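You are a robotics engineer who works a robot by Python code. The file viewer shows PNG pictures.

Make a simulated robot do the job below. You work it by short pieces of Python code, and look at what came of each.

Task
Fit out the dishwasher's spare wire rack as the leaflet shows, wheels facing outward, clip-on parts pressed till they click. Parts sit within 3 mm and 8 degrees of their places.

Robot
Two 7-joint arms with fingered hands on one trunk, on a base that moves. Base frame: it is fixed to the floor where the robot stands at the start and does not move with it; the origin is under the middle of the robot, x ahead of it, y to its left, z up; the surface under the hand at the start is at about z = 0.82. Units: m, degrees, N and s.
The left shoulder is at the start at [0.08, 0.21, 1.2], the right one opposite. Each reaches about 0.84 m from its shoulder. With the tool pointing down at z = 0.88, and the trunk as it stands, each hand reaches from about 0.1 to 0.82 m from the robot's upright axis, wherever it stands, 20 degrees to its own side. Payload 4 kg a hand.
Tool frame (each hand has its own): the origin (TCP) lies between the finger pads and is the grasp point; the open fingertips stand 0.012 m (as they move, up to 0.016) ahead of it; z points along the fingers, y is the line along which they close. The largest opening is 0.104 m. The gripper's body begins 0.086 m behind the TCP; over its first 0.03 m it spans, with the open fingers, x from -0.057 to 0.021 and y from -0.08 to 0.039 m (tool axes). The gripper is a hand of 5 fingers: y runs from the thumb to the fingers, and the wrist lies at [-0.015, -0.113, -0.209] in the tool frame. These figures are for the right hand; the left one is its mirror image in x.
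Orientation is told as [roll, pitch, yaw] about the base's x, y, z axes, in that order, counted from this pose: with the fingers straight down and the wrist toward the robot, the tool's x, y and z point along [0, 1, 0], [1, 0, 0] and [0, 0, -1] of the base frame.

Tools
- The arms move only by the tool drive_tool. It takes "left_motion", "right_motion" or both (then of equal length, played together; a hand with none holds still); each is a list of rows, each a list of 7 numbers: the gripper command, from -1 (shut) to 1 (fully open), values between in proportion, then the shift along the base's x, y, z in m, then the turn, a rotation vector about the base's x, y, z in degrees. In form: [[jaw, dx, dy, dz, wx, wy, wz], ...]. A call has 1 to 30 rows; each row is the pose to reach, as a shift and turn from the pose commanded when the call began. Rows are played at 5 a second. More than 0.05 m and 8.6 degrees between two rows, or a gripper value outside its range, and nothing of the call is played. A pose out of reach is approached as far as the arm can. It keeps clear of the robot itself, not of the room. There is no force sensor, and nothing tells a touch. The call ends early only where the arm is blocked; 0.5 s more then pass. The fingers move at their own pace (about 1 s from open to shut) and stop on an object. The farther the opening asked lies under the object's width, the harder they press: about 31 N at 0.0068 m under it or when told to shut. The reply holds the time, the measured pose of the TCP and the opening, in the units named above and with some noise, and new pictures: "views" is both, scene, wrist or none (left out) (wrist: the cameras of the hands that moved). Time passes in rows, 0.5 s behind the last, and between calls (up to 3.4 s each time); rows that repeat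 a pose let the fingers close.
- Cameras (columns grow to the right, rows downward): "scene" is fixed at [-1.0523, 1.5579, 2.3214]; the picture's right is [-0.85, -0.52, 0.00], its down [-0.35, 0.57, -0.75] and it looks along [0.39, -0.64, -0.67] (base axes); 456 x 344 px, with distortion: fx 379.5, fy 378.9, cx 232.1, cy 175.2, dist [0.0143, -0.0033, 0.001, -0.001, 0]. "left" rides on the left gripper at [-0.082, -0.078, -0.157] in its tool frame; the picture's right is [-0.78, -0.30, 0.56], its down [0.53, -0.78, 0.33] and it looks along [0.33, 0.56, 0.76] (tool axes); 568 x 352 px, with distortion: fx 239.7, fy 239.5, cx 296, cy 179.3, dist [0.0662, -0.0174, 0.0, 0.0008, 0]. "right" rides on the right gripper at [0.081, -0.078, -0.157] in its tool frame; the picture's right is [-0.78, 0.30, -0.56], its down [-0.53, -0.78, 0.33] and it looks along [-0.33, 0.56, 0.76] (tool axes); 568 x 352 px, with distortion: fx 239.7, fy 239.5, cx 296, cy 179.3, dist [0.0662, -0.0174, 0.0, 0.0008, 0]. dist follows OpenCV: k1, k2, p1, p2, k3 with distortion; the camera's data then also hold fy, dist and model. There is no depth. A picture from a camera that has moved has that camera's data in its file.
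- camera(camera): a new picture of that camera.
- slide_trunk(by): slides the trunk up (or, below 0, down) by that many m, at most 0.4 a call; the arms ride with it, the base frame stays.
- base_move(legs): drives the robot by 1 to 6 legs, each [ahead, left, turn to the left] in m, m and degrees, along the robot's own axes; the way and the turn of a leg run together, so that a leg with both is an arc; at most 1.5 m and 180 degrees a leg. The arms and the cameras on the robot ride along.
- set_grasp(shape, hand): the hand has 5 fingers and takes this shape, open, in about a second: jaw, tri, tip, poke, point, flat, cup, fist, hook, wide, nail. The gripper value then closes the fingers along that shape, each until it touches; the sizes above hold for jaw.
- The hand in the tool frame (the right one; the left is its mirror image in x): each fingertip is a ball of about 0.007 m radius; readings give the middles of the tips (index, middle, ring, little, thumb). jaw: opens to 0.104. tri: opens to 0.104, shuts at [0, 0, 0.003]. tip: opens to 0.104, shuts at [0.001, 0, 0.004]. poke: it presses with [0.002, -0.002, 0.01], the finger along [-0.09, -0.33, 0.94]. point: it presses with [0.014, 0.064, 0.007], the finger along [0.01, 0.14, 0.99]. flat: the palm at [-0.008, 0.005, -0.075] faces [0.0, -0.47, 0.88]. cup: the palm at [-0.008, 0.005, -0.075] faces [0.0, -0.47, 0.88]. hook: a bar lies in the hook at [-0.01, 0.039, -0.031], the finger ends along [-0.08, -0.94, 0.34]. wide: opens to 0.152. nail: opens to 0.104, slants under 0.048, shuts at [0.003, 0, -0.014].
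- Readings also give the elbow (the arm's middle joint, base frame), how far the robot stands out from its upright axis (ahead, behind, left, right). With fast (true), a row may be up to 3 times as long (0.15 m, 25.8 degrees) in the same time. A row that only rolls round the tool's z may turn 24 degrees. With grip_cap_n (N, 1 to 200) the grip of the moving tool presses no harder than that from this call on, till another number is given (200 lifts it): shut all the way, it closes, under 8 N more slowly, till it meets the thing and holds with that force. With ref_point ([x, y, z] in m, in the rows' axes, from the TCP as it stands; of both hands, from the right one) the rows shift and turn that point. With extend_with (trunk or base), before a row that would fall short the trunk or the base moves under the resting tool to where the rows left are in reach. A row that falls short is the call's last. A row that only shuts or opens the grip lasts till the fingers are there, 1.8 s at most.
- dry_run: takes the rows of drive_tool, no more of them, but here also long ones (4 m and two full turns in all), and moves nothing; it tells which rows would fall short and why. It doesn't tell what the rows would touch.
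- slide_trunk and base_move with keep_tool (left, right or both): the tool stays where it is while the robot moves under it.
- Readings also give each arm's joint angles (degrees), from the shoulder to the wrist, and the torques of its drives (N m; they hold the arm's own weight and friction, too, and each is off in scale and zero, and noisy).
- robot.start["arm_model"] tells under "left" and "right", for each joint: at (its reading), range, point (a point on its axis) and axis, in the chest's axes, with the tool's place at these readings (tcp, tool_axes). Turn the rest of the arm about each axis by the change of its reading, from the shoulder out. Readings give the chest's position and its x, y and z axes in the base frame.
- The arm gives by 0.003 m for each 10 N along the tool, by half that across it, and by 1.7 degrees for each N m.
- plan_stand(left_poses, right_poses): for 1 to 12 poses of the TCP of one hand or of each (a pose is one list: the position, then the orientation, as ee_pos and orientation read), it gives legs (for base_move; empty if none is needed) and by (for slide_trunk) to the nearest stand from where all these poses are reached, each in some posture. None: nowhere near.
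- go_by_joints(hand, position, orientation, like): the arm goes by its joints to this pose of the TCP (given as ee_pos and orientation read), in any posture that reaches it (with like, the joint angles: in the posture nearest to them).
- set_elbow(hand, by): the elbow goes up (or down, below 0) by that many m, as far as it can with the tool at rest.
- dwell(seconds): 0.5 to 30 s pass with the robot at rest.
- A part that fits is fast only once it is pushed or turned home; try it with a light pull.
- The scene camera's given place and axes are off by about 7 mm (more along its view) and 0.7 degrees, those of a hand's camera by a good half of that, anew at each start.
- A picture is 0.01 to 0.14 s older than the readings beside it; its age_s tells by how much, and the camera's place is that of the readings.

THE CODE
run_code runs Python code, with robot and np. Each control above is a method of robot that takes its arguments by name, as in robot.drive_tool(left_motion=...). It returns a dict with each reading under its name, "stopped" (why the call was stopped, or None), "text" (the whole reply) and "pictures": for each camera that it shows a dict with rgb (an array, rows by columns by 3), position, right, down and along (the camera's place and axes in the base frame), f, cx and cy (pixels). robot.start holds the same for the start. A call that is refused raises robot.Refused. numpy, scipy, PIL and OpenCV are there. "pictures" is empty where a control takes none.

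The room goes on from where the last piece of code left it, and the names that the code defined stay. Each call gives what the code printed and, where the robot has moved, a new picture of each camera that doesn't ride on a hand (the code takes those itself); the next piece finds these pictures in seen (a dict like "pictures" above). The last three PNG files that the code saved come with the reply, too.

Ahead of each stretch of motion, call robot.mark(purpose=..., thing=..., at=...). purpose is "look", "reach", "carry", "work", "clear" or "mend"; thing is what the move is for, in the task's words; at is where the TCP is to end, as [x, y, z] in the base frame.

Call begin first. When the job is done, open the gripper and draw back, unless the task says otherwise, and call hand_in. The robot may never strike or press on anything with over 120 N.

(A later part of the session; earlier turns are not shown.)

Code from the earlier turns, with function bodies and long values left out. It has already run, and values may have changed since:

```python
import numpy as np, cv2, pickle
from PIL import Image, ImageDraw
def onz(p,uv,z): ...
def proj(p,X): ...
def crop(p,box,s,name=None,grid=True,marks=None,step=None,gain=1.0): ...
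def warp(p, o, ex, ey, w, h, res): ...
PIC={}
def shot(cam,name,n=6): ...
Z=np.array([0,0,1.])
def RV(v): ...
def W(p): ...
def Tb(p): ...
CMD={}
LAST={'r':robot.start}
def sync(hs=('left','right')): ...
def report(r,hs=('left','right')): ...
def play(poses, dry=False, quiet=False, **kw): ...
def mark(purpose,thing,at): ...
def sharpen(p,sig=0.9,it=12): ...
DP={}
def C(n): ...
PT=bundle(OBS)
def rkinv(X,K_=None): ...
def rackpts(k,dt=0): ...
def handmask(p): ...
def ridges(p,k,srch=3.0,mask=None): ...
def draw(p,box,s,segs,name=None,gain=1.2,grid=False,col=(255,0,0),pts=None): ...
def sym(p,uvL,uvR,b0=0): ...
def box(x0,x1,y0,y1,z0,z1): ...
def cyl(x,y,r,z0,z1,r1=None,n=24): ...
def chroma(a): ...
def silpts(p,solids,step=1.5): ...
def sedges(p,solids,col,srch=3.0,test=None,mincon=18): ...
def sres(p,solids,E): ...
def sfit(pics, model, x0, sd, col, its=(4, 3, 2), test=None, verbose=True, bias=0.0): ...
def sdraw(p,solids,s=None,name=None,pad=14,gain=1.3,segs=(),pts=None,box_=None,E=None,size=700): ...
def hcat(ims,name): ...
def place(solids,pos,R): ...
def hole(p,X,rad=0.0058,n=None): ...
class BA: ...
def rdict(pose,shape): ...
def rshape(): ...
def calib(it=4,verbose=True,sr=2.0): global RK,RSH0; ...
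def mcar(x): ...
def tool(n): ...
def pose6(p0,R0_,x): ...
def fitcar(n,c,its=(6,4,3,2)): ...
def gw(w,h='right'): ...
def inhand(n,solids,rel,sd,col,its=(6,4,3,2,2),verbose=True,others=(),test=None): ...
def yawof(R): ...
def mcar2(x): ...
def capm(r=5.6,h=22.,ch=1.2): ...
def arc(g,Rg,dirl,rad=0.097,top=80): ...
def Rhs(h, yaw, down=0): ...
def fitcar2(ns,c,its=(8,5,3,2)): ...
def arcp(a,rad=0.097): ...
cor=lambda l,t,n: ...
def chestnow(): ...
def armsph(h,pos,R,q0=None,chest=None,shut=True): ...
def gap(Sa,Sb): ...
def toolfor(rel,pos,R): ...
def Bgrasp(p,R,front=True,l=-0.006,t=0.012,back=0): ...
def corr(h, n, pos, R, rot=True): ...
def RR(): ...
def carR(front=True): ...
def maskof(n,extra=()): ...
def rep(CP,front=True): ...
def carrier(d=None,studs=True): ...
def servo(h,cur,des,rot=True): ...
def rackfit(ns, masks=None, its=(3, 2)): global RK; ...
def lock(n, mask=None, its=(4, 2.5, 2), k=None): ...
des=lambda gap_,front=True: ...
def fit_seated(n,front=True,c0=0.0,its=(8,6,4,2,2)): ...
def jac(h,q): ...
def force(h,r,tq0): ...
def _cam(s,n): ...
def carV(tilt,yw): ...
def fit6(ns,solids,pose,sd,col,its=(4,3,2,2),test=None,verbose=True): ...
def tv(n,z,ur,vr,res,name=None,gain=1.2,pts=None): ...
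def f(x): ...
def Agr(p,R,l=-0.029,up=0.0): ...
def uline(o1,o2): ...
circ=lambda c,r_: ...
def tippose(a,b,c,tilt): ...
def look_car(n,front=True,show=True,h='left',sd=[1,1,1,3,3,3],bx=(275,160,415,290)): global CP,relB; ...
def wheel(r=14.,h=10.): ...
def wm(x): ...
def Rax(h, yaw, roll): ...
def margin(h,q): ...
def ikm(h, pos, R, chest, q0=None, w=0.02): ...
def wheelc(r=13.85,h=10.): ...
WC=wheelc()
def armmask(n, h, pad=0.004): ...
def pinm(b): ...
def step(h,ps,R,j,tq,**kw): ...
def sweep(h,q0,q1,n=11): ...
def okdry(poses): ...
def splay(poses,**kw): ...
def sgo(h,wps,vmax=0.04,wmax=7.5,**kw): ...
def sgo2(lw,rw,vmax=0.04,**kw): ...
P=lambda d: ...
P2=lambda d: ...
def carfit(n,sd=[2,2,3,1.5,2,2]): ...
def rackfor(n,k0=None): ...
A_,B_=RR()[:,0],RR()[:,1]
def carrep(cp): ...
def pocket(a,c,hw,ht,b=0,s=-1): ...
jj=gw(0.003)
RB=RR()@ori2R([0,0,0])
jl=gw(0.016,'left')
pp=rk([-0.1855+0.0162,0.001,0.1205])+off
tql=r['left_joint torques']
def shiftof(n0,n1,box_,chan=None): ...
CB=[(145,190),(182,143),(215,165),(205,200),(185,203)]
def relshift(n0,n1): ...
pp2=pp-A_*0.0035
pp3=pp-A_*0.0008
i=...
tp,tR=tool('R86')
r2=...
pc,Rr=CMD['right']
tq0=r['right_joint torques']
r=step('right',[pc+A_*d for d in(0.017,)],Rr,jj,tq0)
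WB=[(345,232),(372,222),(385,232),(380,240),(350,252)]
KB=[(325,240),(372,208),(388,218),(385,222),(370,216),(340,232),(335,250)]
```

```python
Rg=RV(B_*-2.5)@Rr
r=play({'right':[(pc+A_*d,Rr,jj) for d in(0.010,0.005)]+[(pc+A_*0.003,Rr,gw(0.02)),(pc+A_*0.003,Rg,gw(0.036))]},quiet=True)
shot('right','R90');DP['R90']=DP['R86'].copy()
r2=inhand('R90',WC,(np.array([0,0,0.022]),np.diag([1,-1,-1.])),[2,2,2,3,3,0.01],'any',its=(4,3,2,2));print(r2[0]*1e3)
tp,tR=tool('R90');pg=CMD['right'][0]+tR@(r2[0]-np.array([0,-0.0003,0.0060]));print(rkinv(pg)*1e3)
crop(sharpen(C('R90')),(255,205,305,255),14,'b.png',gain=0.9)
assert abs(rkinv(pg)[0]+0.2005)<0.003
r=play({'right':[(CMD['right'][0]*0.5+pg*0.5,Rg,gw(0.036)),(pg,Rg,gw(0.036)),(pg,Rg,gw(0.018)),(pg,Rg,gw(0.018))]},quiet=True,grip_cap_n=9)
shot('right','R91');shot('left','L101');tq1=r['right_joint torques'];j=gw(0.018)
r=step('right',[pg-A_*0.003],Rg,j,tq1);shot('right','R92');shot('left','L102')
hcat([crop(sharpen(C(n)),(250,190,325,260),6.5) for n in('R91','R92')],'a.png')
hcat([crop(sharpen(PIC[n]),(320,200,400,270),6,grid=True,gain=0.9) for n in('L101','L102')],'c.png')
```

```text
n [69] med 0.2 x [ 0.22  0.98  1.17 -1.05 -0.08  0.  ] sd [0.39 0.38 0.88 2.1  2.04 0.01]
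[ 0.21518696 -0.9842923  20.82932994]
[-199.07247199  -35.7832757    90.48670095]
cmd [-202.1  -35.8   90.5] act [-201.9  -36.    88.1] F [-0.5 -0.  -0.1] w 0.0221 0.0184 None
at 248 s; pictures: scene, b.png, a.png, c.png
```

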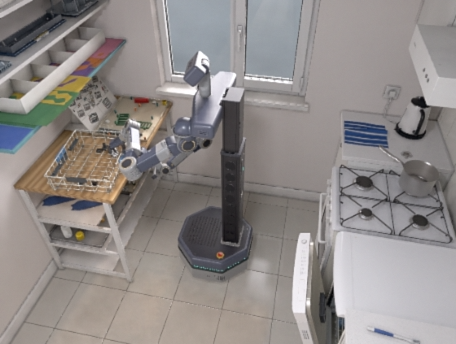

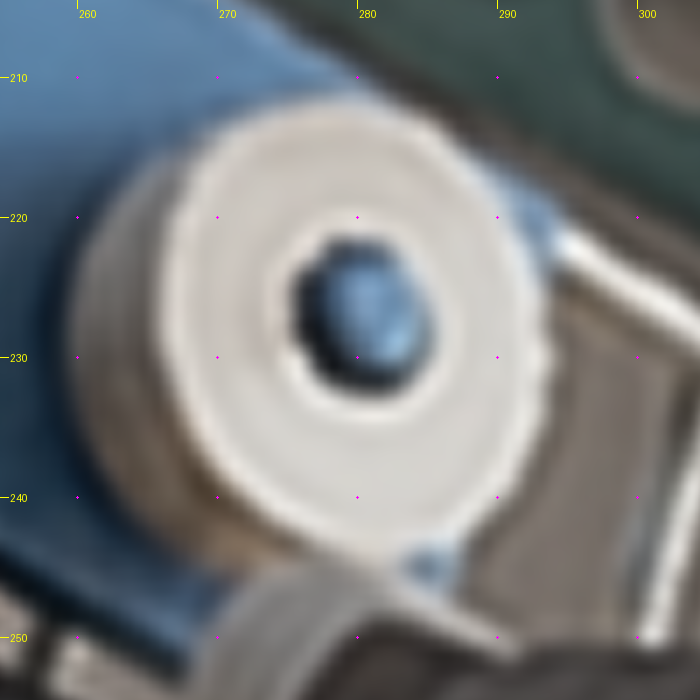

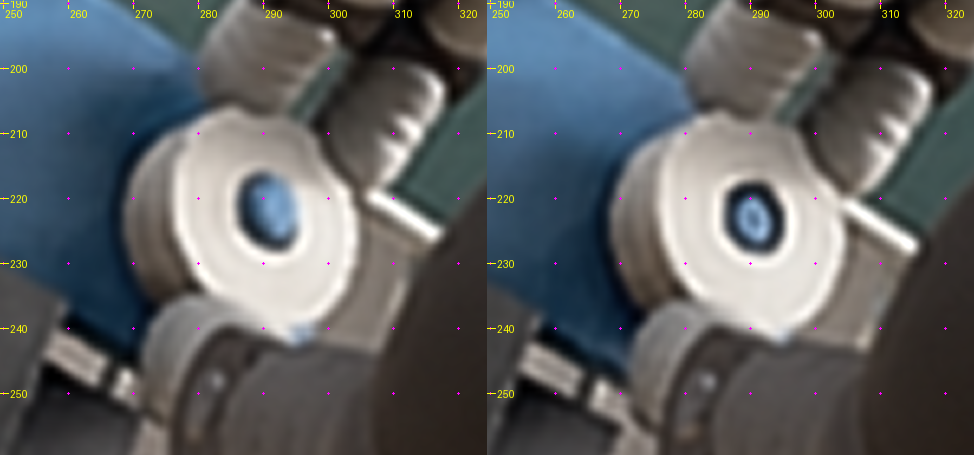

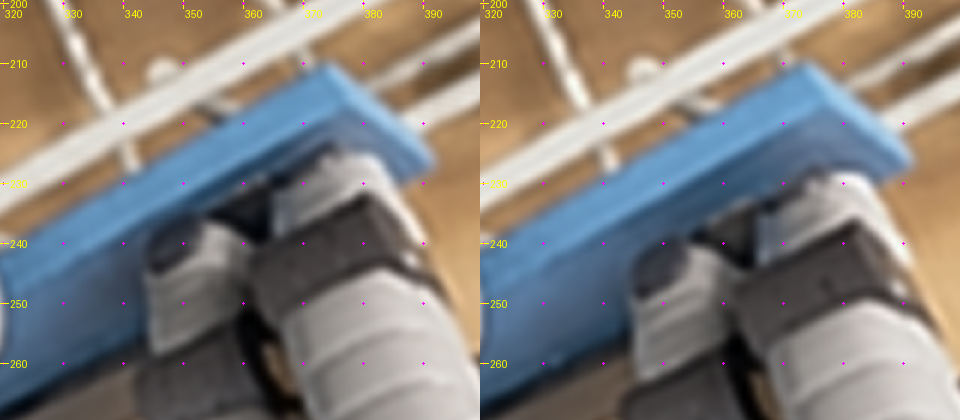

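```python
mark('work','wheel carrier',pg+Z*0.005)
r=play({'left':[(pp3-Z*0.010,RB,jl),(pp3+Z*0.0,RB,jl),(pp3+Z*0.008,RB,jl)],'right':[(pg-A_*0.0015,Rg,j)]},quiet=True)
shot('right','R93');shot('left','L103');tq1=r['right_joint torques'];print(relshift('R92','R93'))
r=step('right',[pg-A_*0.0015+Z*0.004],Rg,j,tq1);shot('right','R94');shot('left','L104');print(relshift('R93','R94'))
hcat([crop(sharpen(C(n)),(140,130,330,290),4) for n in('R93','R94')],'a.png')
hcat([crop(sharpen(PIC[n]),(300,190,410,280),6,grid=True,gain=0.9) for n in('L103','L104')],'c.png')
```

```text
carrier vs pocket: down -0.57 mm, right -0.21 mm
cmd [-200.6  -35.8   94.5] act [-200.7  -36.5   92.6] F [-0.5  0.3 -0.3] w 0.0217 0.0169 None
carrier vs pocket: down -1.70 mm, right -1.52 mm
at 251 s; pictures: scene, a.png, c.png
```

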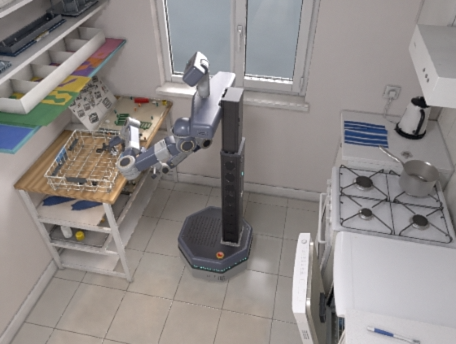

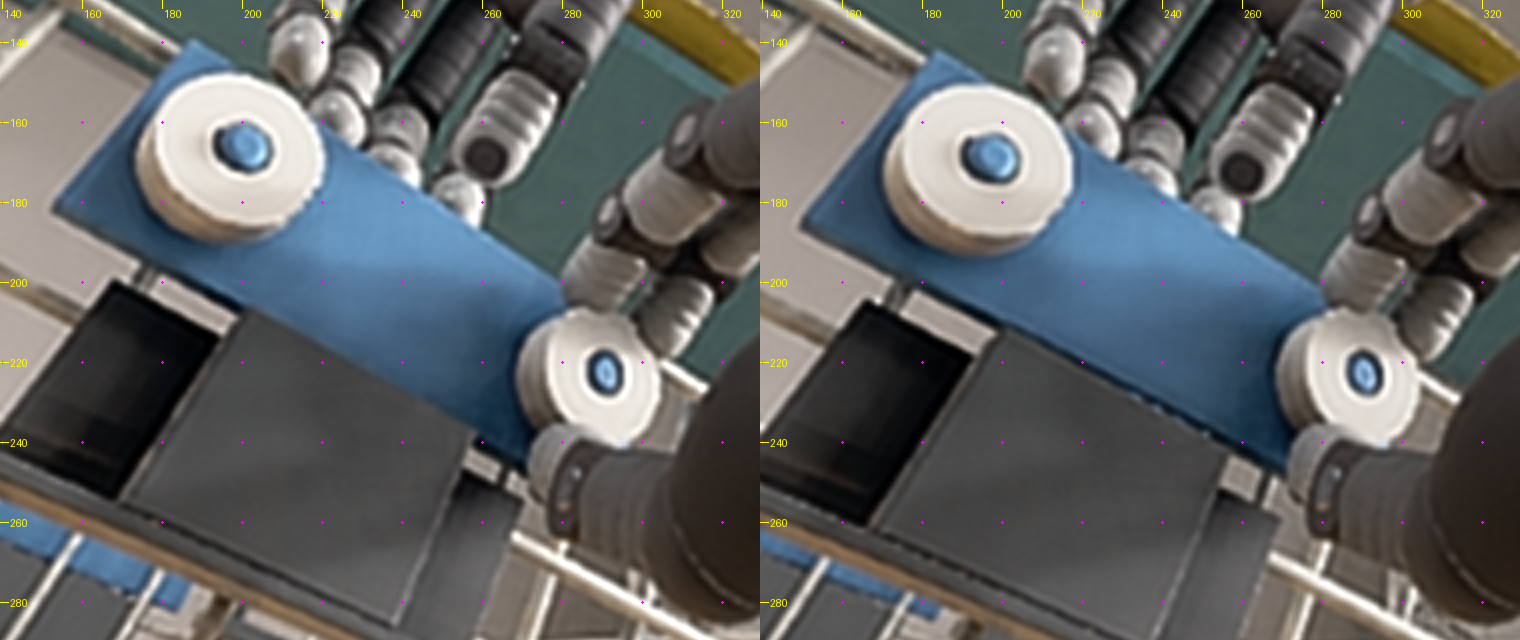

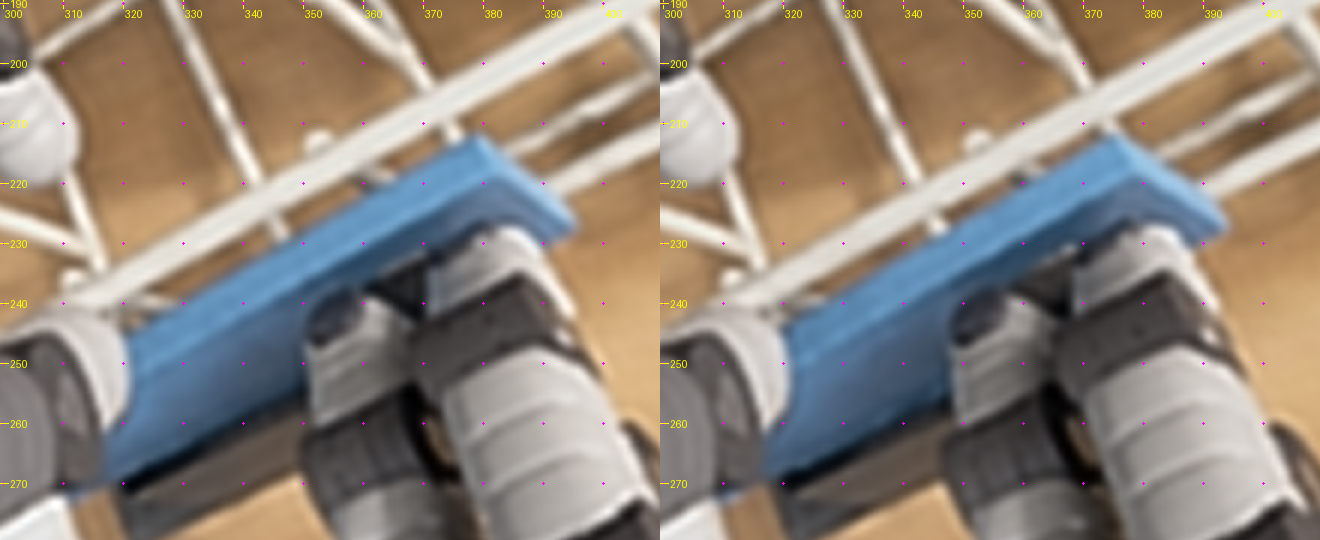

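```python
ims=[]
for n,c in[('R43',(268,230)),('R48',(184,182)),('R55',(193,176)),('R66',(193,176)),('R72',(200,166)),('R78',(194,171)),('R82',(193,174)),('R93',(200,166))]:
    im=crop(sharpen(PIC[n],0.8,15),(c[0]-23,c[1]-21,c[0]+23,c[1]+24),8,grid=False,gain=0.9);ImageDraw.Draw(im).text((3,3),n,fill=(255,0,0));ims.append(im)
o=Image.new('RGB',(368*4,360*2))
for i,m in enumerate(ims): o.paste(m,(368*(i%4),360*(i//4)))
o.save('a.png')
LF=np.array([Tb(v) for k,v in PT.items() if k.startswith('lf')]);c=LF.mean(0);n_=np.linalg.svd(LF-c)[2][2];n_*=np.sign(n_[2]);print(c,n_)
ex=np.cross(n_,[0,0,1.]);ex/=np.linalg.norm(ex);ex*=-np.sign(ex[1]);ey=np.cross(n_,ex);ey*=-np.sign(ey[2]);print(ex,ey)
o0=c-ex*((c[1]-0.0)/-1)*1-ey*((1.105-c[2])/-ey[2])
best=[]
for n in PIC:
    if PIC[n]['cam']=='scene': continue
    p=C(n);X=W(o0+ex*0.2+ey*0.07);uv=proj(p,X)
    if 20<uv[0]<548 and 20<uv[1]<330 and handmask(p)[int(uv[1]),int(uv[0])]==0:
        d=X-p['position'];best.append((np.linalg.norm(d)/abs(d@W(n_)/np.linalg.norm(d))**0.5,n))
print(sorted(best)[:10])
ims=[Image.fromarray(warp(sharpen(C(n)),W(o0),W(ex),W(ey),0.43,0.32,0.0004)) for _,n in sorted(best)[:2]]
ims[0].save('b.png');ims[1].save('c.png')
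```

```text
[ 0.95611988 -0.19961827  0.9703544 ] [-0.86570875 -0.00848221  0.50047618]
[ 0.00979752 -0.999952   -0.        ] [-0.50045216 -0.00490343 -0.86575031]
[(np.float64(0.2725316896585823), 'L3'), (np.float64(0.4035296004387494), 'L2'), (np.float64(0.4811951954938621), 'R44'), (np.float64(0.4928805838026723), 'R23'), (np.float64(0.6397992314728447), 'L4')]
at 251 s; pictures: a.png, b.png, c.png
```

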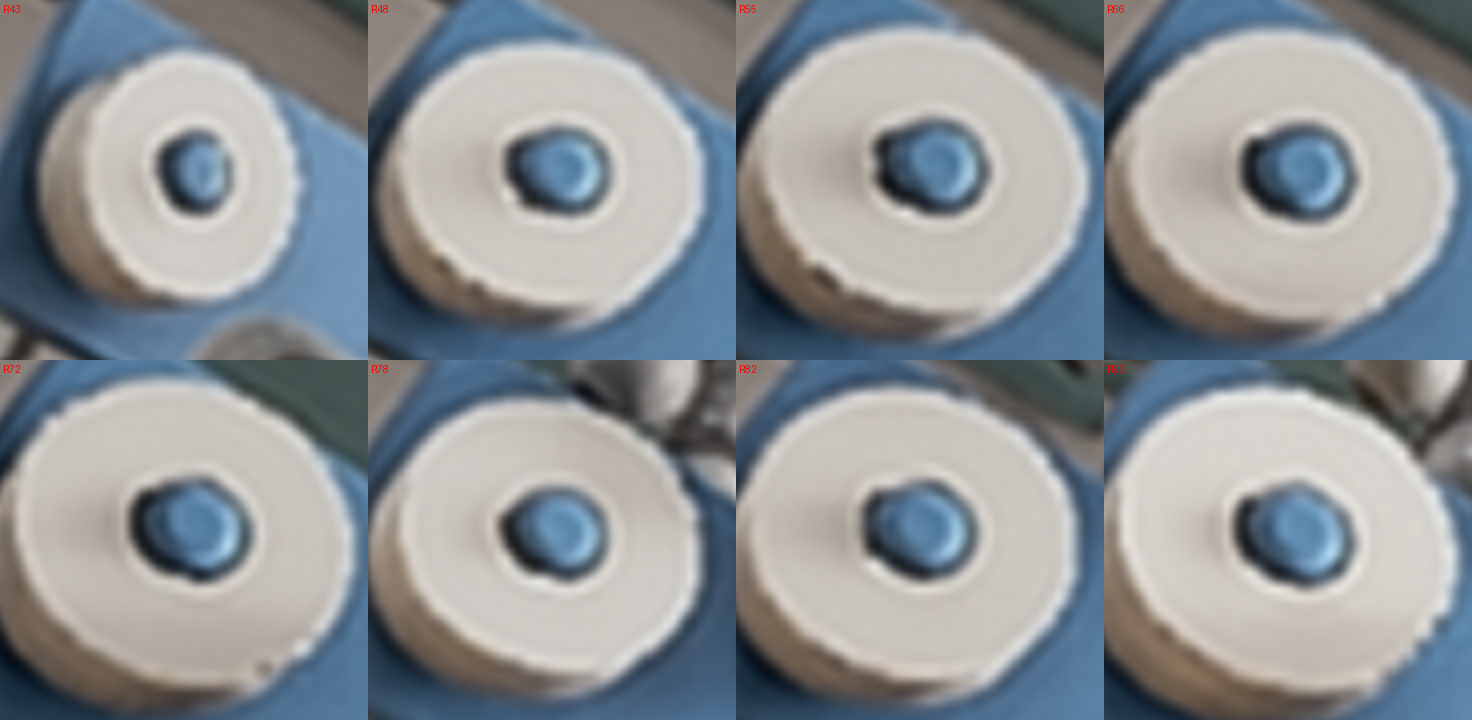

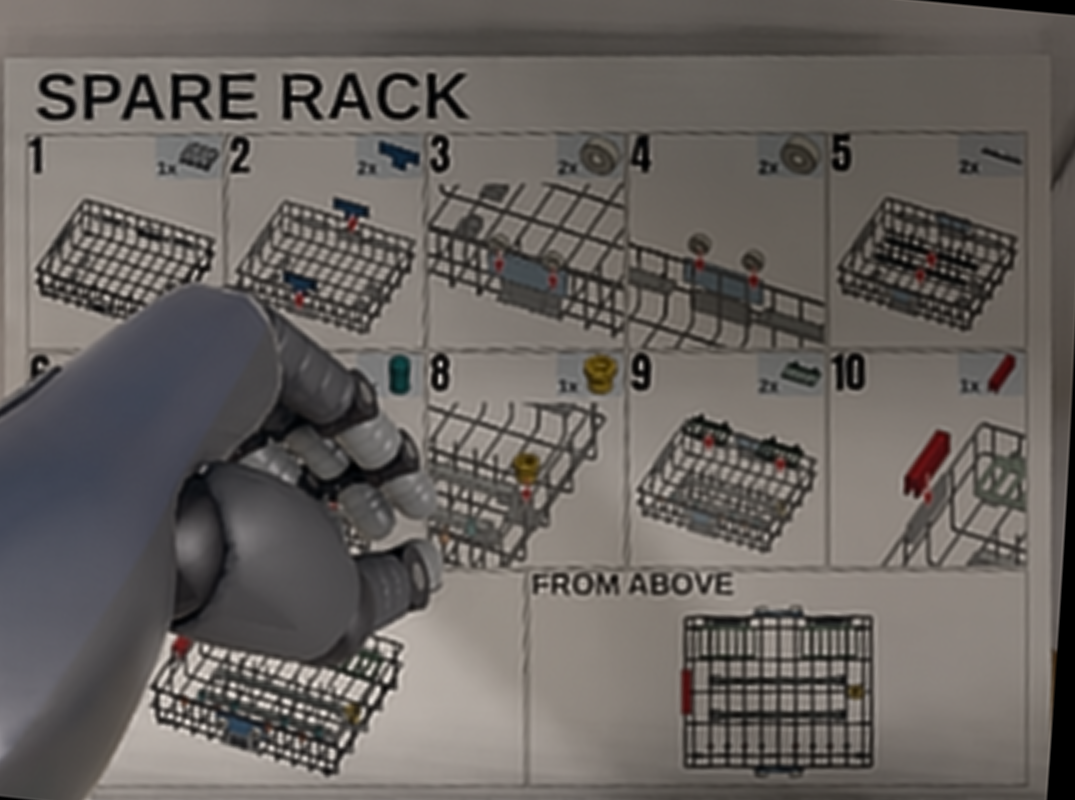

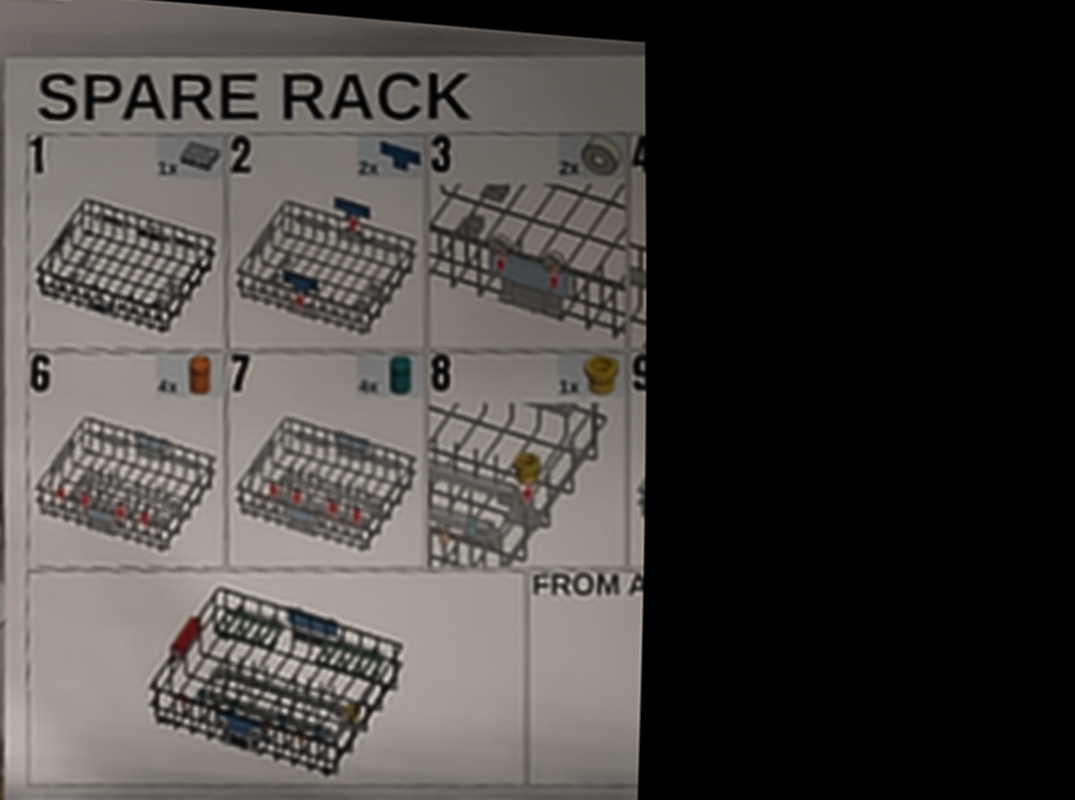

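```python
mark('mend','wheel',pg)
r=play({'right':[(pg-A_*0.002,Rg,j),(pg-A_*0.008,Rg,j),(pg-A_*0.018,Rg,j),(pg-A_*0.028,Rg,j),(pg-A_*0.03,Rg,j)],'left':[(pp3+Z*0.008,RB,jl),(pp3+Z*0.003,RB,jl),(pp3-Z*0.003,RB,jl),(pp3-Z*0.009,RB,jl),(pp3-Z*0.015,RB,jl)]},quiet=True)
print(force('left',r,tql));shot('right','R95')
assert force('left',r,tql)[2]>12
for i,d in enumerate([0.021,0.027]):
    r=step('left',[pp3-Z*d],RB,jl,tql);shot('right','R95_%d'%i)
    if force('left',r,tql)[2]<12: break
shot('left','L105')
hcat([crop(sharpen(PIC['R95_%d'%i]),(130,110,330,300),4,grid=False),crop(sharpen(PIC['L105']),(290,190,420,300),5,grid=False)],'a.png')
CB0=CB;CB=[(x+3,y+6) for x,y in CB0];print(relshift('R95','R95_0'),relshift('R95','R95_1'));CB=CB0
```

```text
[-2.7 -1.1 23. ]
cmd [-171.9    2.3  101.2] act [-1.732e+02 -1.000e-01  1.178e+02] F [-3.8  0.7 30.9] w 0.0175 0.0175 None
cmd [-171.9    2.3   95.2] act [-172.2    0.6  117.3] F [-5.2  1.2 40.7] w 0.0201 0.0201 None
carrier vs pocket: down -0.00 mm, right 0.09 mm carrier vs pocket: down 0.13 mm, right 0.13 mm
at 254 s; pictures: scene, a.png
```

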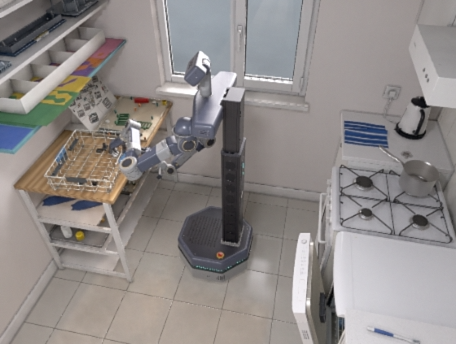

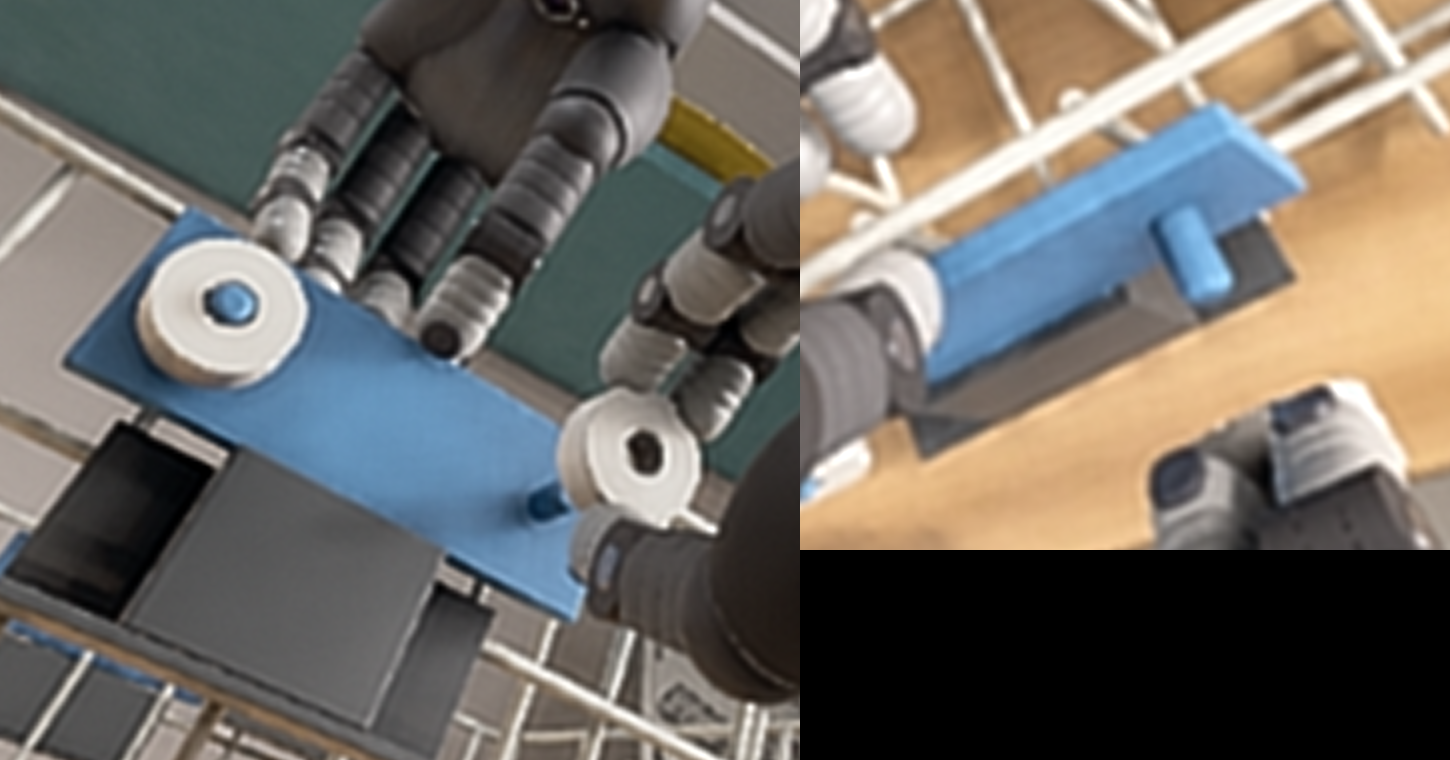

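```python
mark('work','wheel',pg+A_*0.004)
pq=pg+Z*0.0007
r=step('right',[pq+A_*d for d in(-0.022,-0.014,-0.009,-0.005,-0.003)],Rg,j,tq1,grip_cap_n=10);tq0=r['right_joint torques'];shot('right','R96')
r=step('right',[pq+A_*d for d in(-0.001,0.001)],Rg,j,tq0);shot('right','R97')
r=step('right',[pq+A_*d for d in(0.003,0.005,0.007)],Rg,j,tq0);shot('right','R98')
hcat([crop(sharpen(PIC[n]),(250,190,325,260),6.5) for n in('R96','R97','R98')],'a.png')
```

```text
cmd [-202.1  -35.8   91.2] act [-209.7  -34.1   93.2] F [-9.3 -0.2  0.4] w 0.024 0.019 None
cmd [-198.1  -35.8   91.2] act [-207.1  -33.5   92.8] F [-3.8  0.2  0.2] w 0.0239 0.0182 None
cmd [-192.1  -35.8   91.2] act [-200.1  -34.9   94.1] F [ 0.3 -0.1 -3.6] w 0.0167 0.0194 None
at 259 s; pictures: scene, a.png
```

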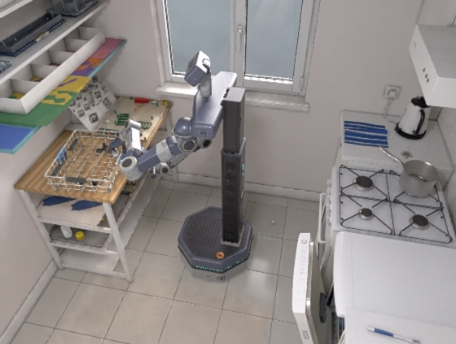

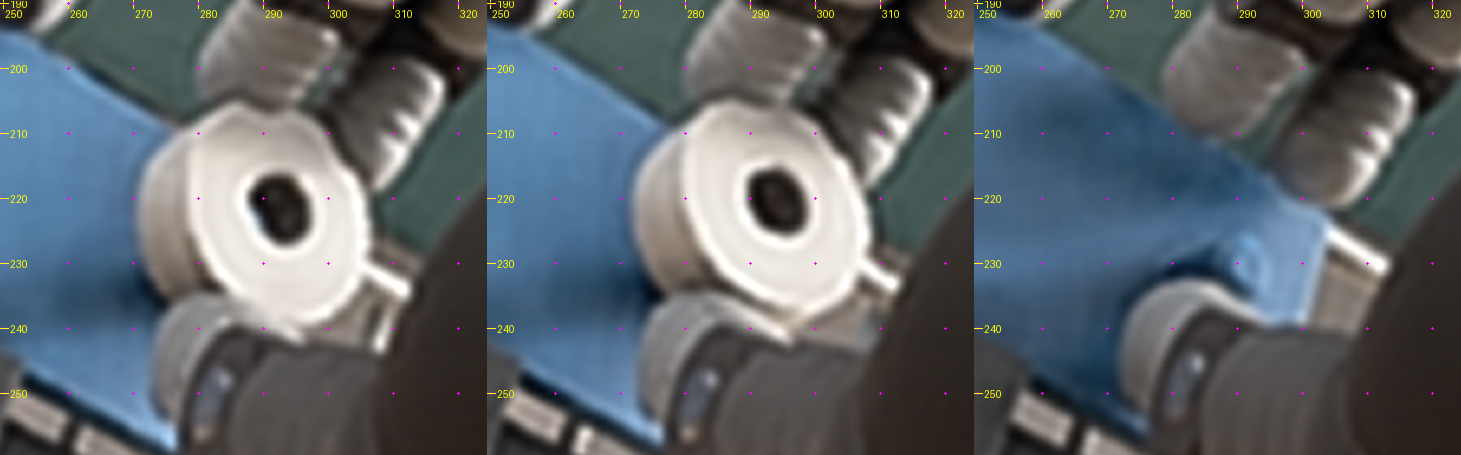

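```python
mark('mend','wheel',pq-A_*0.03)
r=play({'right':[(pq-A_*0.004,Rg,gw(0.036)),(pq-A_*0.016,Rg,gw(0.04)),(pq-A_*0.03,Rg,gw(0.04)),(pq-A_*0.03,Rg,gw(0.04))],'left':[(pp3-Z*0.015,RB,jl),(pp3-Z*0.003,RB,jl),(pp3+Z*0.01,RB,jl),(pp3+Z*0.025,RB,jl)]},quiet=True)
shot('scene','S3',12);shot('right','R99');shot('left','L106')
hcat([crop(PIC['S2'],(230,170,320,260),8),crop(PIC['S3'],(230,170,320,260),8)],'a.png')
crop(PIC['L106'],(0,0,568,352),2,'b.png',grid=False)
crop(PIC['S3'],(0,60,340,344),4,'c.png',grid=False)
print(r['trunk travel left (down, up)'],r['stands out'])
```

```text
[-0.573, 0.267] [0.585, 0.27, 0.446, 0.3]
at 262 s; pictures: scene, a.png, b.png, c.png
```

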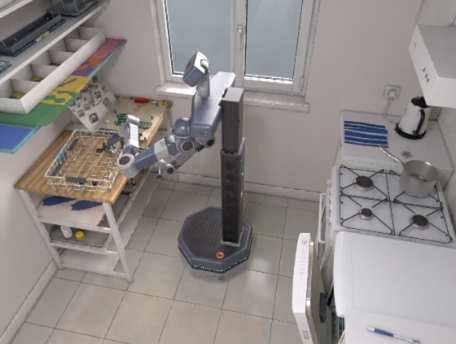

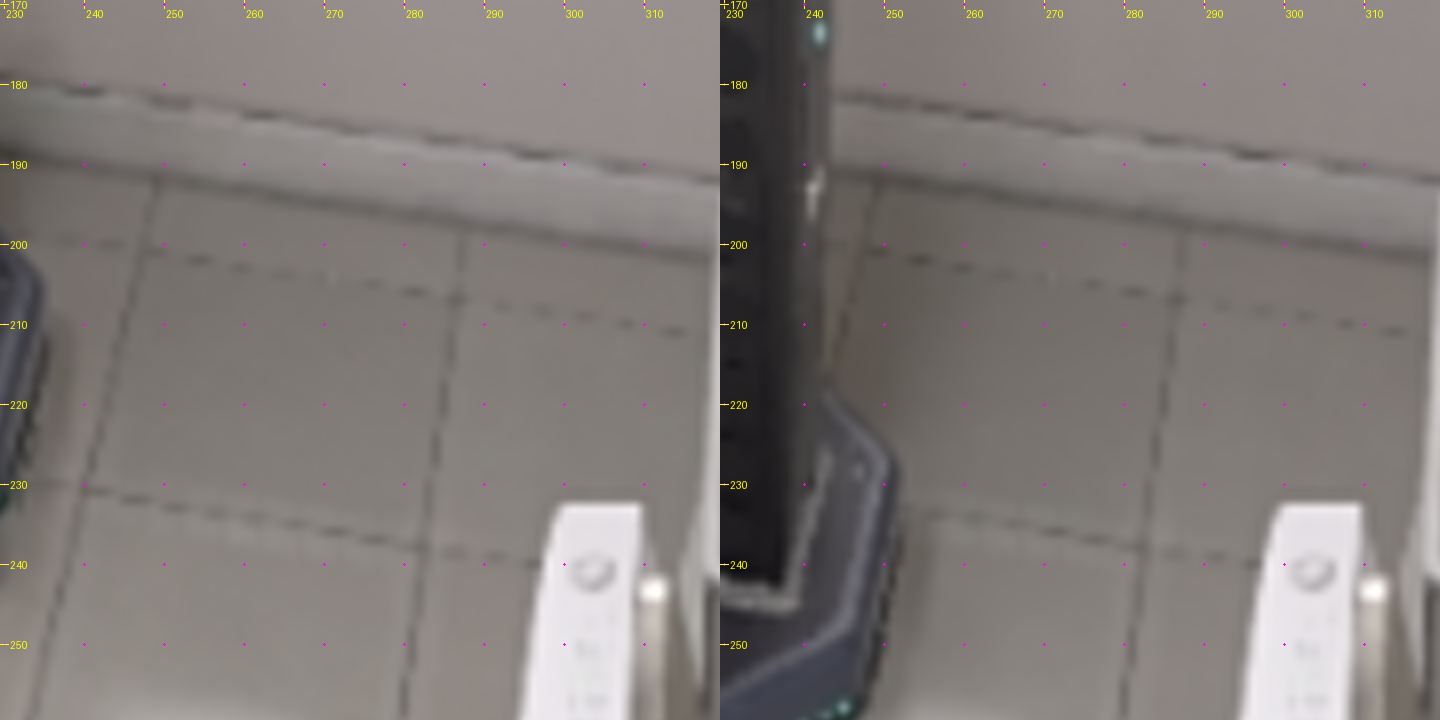

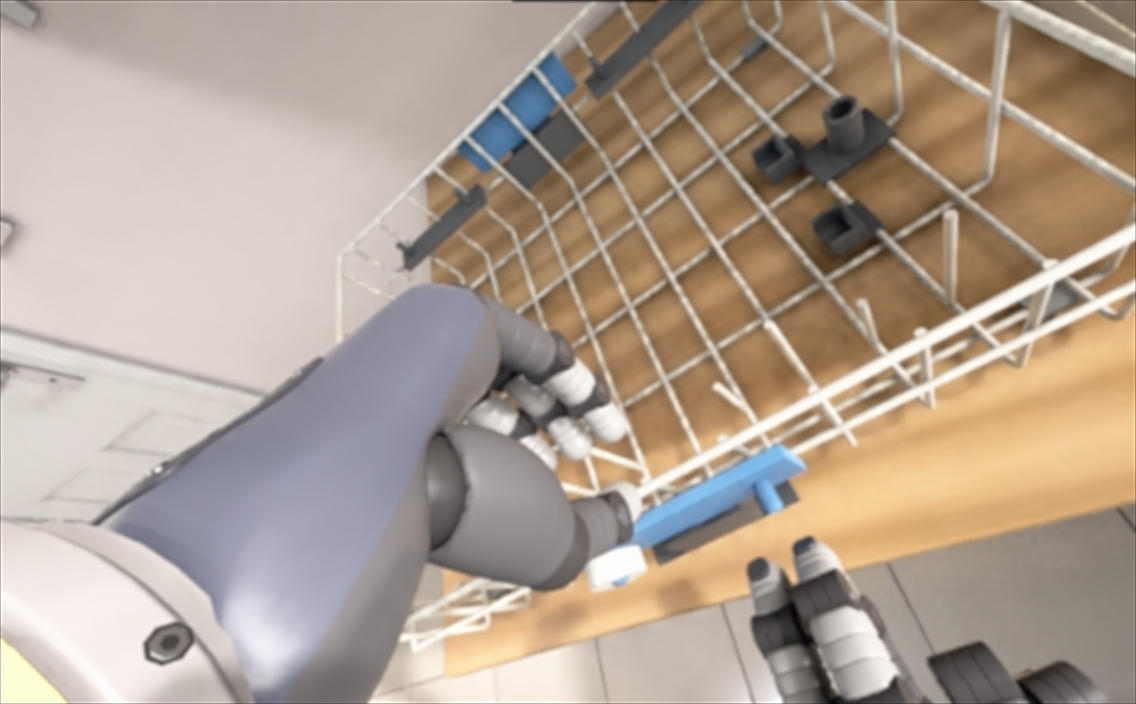

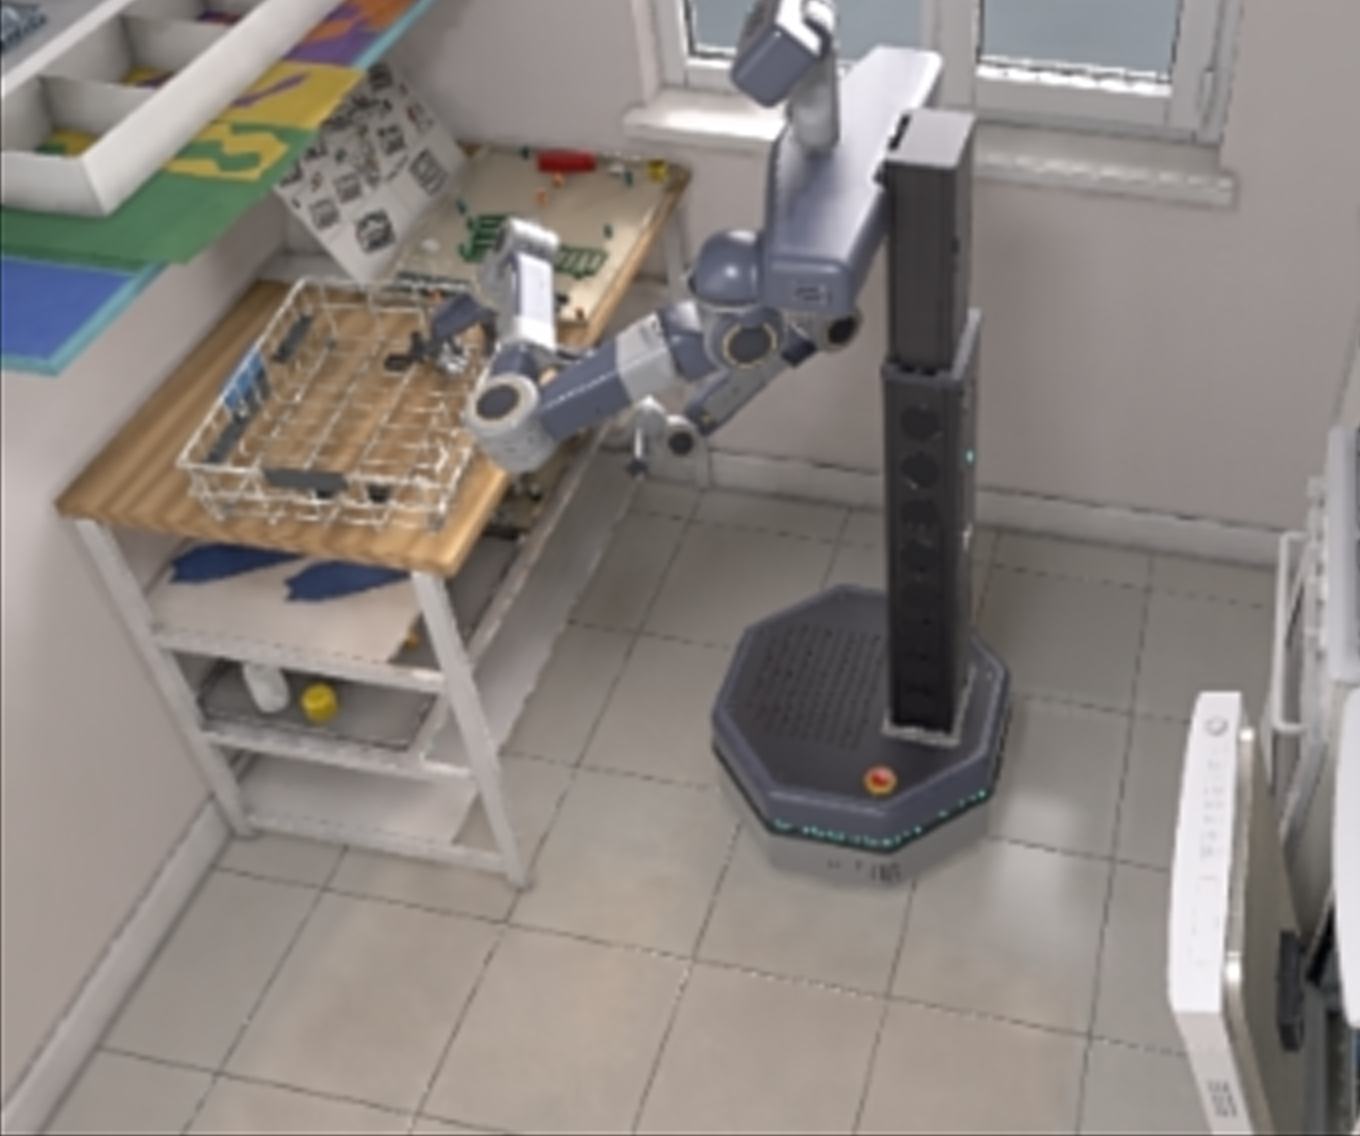

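```python
shot('scene','S4',30)
a=PIC['S2']['rgb'].mean(2);b=PIC['S4']['rgb'].mean(2)
d=cv2.GaussianBlur(b,(0,0),0.7)-cv2.GaussianBlur(a,(0,0),0.7);d=d-cv2.GaussianBlur(d,(0,0),5)
crop(np.repeat(np.clip(128+d*12,0,255)[...,None],3,2),(0,100,456,344),3,'a.png',step=40)
crop(PIC['S4'],(230,150,380,344),6,'b.png',gain=1.2)
P=PIC['S4'];print(Tb(onz(P,(277,212),0.014)))
for uv in[(318,201),(316,235),(318,280),(300,344),(250,190),(314,215)]: print(uv,Tb(onz(P,uv,0)).round(3))
```

```text
[-0.39456265 -0.3385067   0.014     ]
(318, 201) [-0.721 -0.551  0.   ]
(316, 235) [-0.721 -0.172  0.   ]
(318, 280) [-0.752  0.232  0.   ]
(300, 344) [-0.662  0.708  0.   ]
(250, 190) [-0.13  -0.564  0.   ]
(314, 215) [-0.695 -0.381  0.   ]
at 262 s; pictures: a.png, b.png
```

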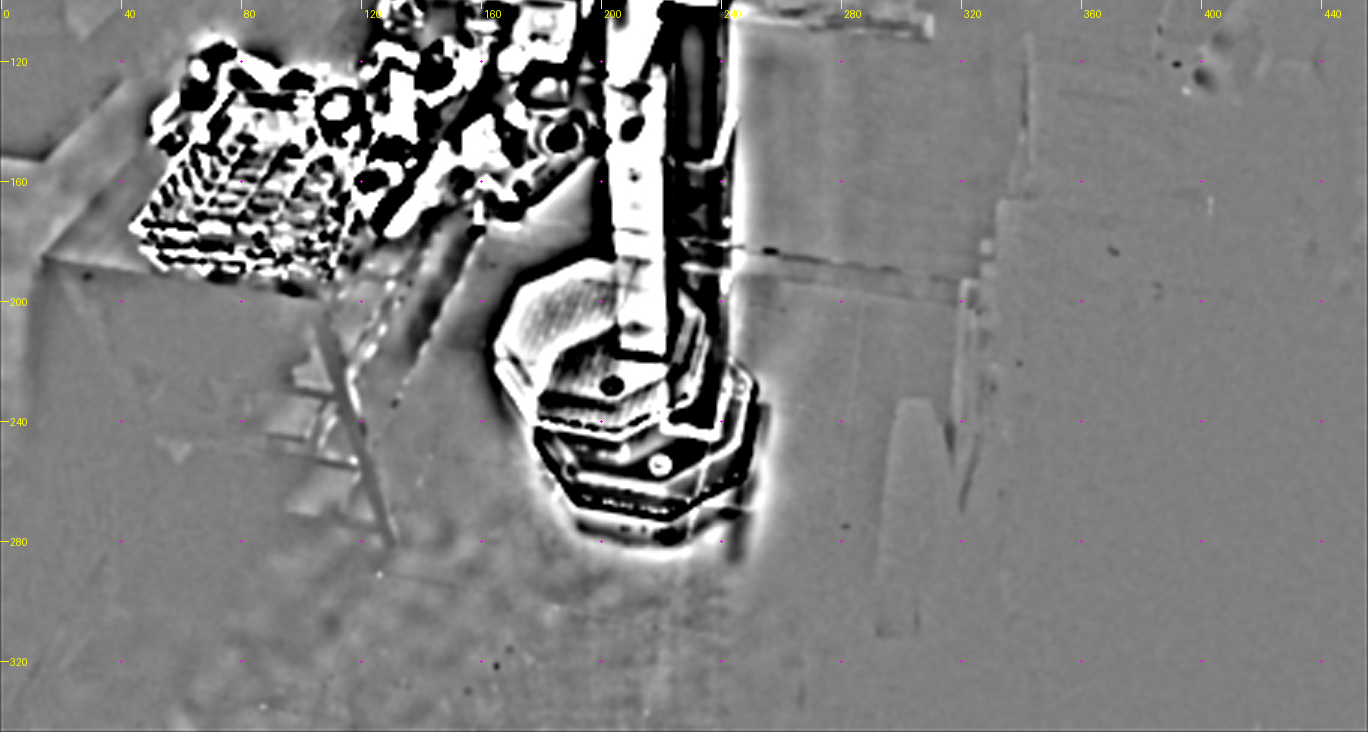

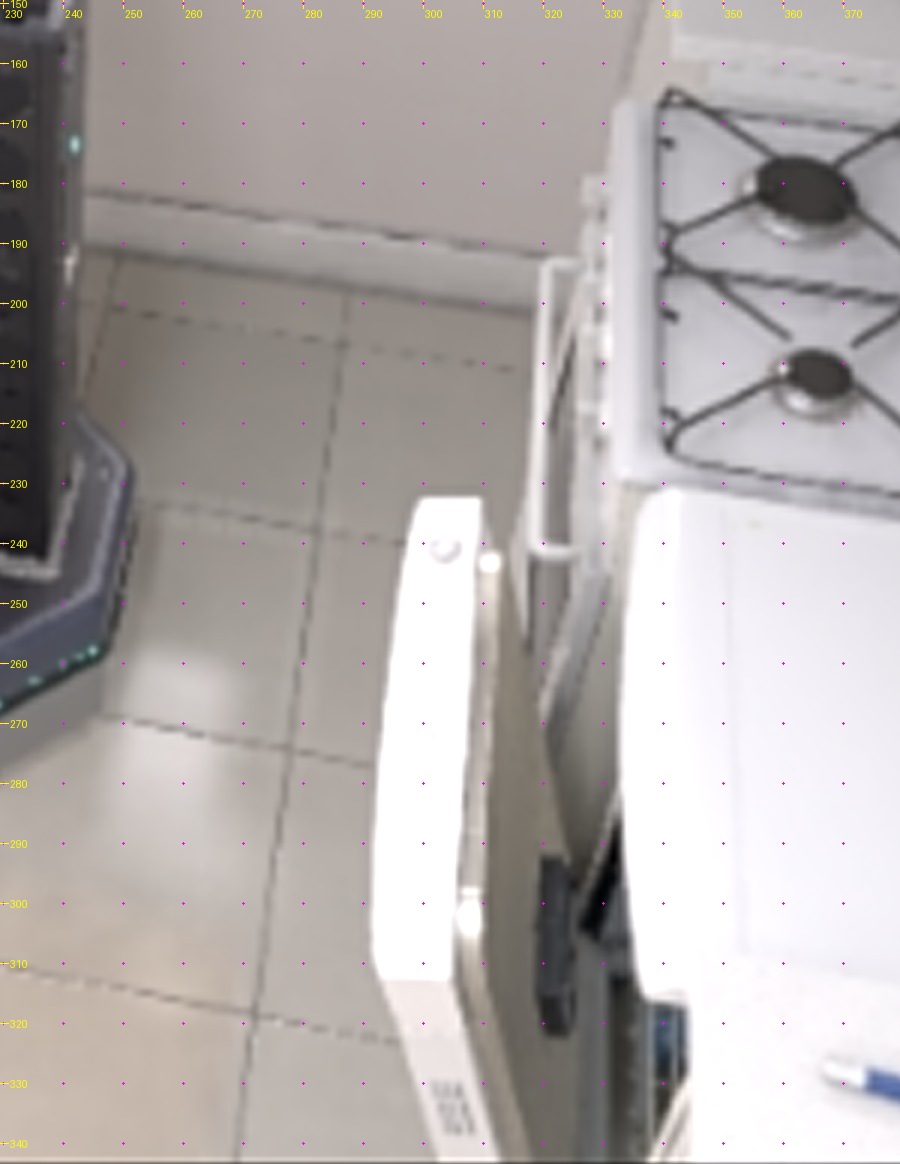

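```python
P=PIC['S4']
for nm,uv,z in[('door top',(299,232),0.82),('door top',(292,312),0.82),('door top',(299,232),0.78),('stove top front far',(333,166),0.85),('stove top front near',(333,229),0.85),('handle far',(320,193),0.72),('handle near',(318,241),0.72),('dw top',(337,232),0.85),('dw top',(337,315),0.85),('skirting',(318,201),0),('skirting',(250,191),0),('table leg',(130,281),0),('sill end',(308,104),0.927),('base centre',(216,238),0.25)]:
    print(nm,Tb(onz(P,uv,z)).round(3))
for n in PIC:
    if PIC[n]['cam']!='scene':
        uv=proj(C(n),W([-0.7,-0.4,0.0]))
        if 0<uv[0]<568 and 0<uv[1]<352 and handmask(C(n))[int(uv[1]),int(uv[0])]==0: print(n,uv)
print(LAST['r']['text'])
```

```text
door top [-0.547  0.53   0.82 ]
door top [-0.552  0.972  0.82 ]
door top [-0.549  0.495  0.78 ]
stove top front far [-0.706  0.002  0.85 ]
stove top front near [-0.711  0.5    0.85 ]
handle far [-0.653  0.114  0.72 ]
handle near [-0.656  0.484  0.72 ]
dw top [-0.731  0.516  0.85 ]
dw top [-0.732  0.964  0.85 ]
skirting [-0.721 -0.551  0.   ]
skirting [-0.132 -0.552  0.   ]
table leg [0.532 0.51  0.   ]
sill end [-0.514 -0.549  0.927]
base centre [-0.019  0.212  0.25 ]
time_s: 261.3
left_ee_pos: [0.3893, 0.4457, 0.9689]
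left_orientation: [-0.1, -0.3, 26.6]
left_grip_width: 0.0169
left_shape: jaw
left_fingertips: [[-0.0057, 0.0136, 0.0045], [0.0102, 0.0144, 0.0031], [0.0271, 0.0146, 0.0005], [0.0421, 0.0181, -0.0119], [0.0001, -0.0157, 0.0031]]
left_joint angles: [31.2, 76.6, -82.7, 100.7, 42.1, -88.3, 72.2]
left_joint torques: [-2.0, 13.17, 4.84, 0.29, -0.95, 0.11, 0.06]
left_elbow: [0.0964, 0.6391, 1.1236]
right_ee_pos: [0.3538, 0.3859, 0.9109]
right_orientation: [-174.1, -87.6, -159.1]
right_grip_width: 0.0389
right_shape: tri
right_fingertips: [[0.0086, 0.0263, 0.0037], [-0.0089, 0.0263, 0.004], [-0.0245, -0.0071, -0.0552], [-0.0362, -0.0093, -0.062], [-0.0007, -0.029, 0.0024]]
right_joint angles: [-38.4, 6.3, -11.8, 59.2, -146.1, -75.2, 140.5]
right_joint torques: [0.4, 7.67, -1.3, 4.54, -0.7, -0.82, 0.17]
right_elbow: [0.0794, 0.016, 0.8956]
left joints allow a turn about the tool's z of: [200.0, -130.0]
right joints allow a turn about the tool's z of: [50.0, -20.0]
trunk travel left (down, up): [-0.573, 0.267]
robot x, y, heading: [-0.0819, 0.1784, 19.5]
stands out: [0.585, 0.27, 0.446, 0.3]
chest position: [-0.0769, 0.1797, 1.1957]
chest axes: [[0.9426, 0.3339, -0.0023], [-0.3339, 0.9426, -0.0006], [0.002, 0.0014, 1.0]]
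at 262 s; pictures: none, as the robot has not moved
```

```python
mark('mend','wheel',W([-0.55,-0.2,0.95]))
r=robot.base_move(legs=[[-0.09,-0.02,0],[0,0,-140]]);sync();report(r);print(r['text'][:200])
shot('left','L107');shot('right','R100')
crop(PIC['L107'],(0,0,568,352),2,'b.png',grid=False);crop(PIC['R100'],(0,0,568,352),2,'a.png',grid=False)
```

```text
t 269.0 stopped None base [-0.1558, 0.1255, -120.5] chest [-0.1599, 0.1262, 1.1982]
  left uvz [-0.4499 -0.2418  0.9676] ori [-1.000e-01 -3.000e-01 -1.328e+02] err [1.  0.9 0.1] [-0.   0.1 -0.1] w 0.0169 elb [-0.106 -0.323  1.124] 
    q [31.2, 76.6, -82.8, 100.7, 42.1, -88.3, 72.2] tq [-1.68, 13.37, 5.08, 0.18, -0.9, 0.04, 0.04]
  right uvz [-0.4402 -0.1719  0.9095] ori [-174.6  -87.7   41.9] err [ 0.6 -1.  -0.8] [ 0.1 -0.  -0.1] w 0.0389 elb [-0.31   0.271  0.895] 
    q [-38.4, 6.2, -11.8, 59.1, -146.2, -75.3, 140.7] tq [0.59, 7.97, -0.76, 4.17, -0.76, -0.72, 0.19]
time_s: 269.0
left_ee_pos: [-0.3434, -0.3781, 0.9676]
left_orientation: [-0.1, -0.3, -113.3]
left_grip_width: 0.0169
left_shape: jaw
left_fingertips: [[-0.0057, 0.0136, 0.0045], [0.0102, 0.0144, 0.003
at 269 s; pictures: scene, b.png, a.png
```

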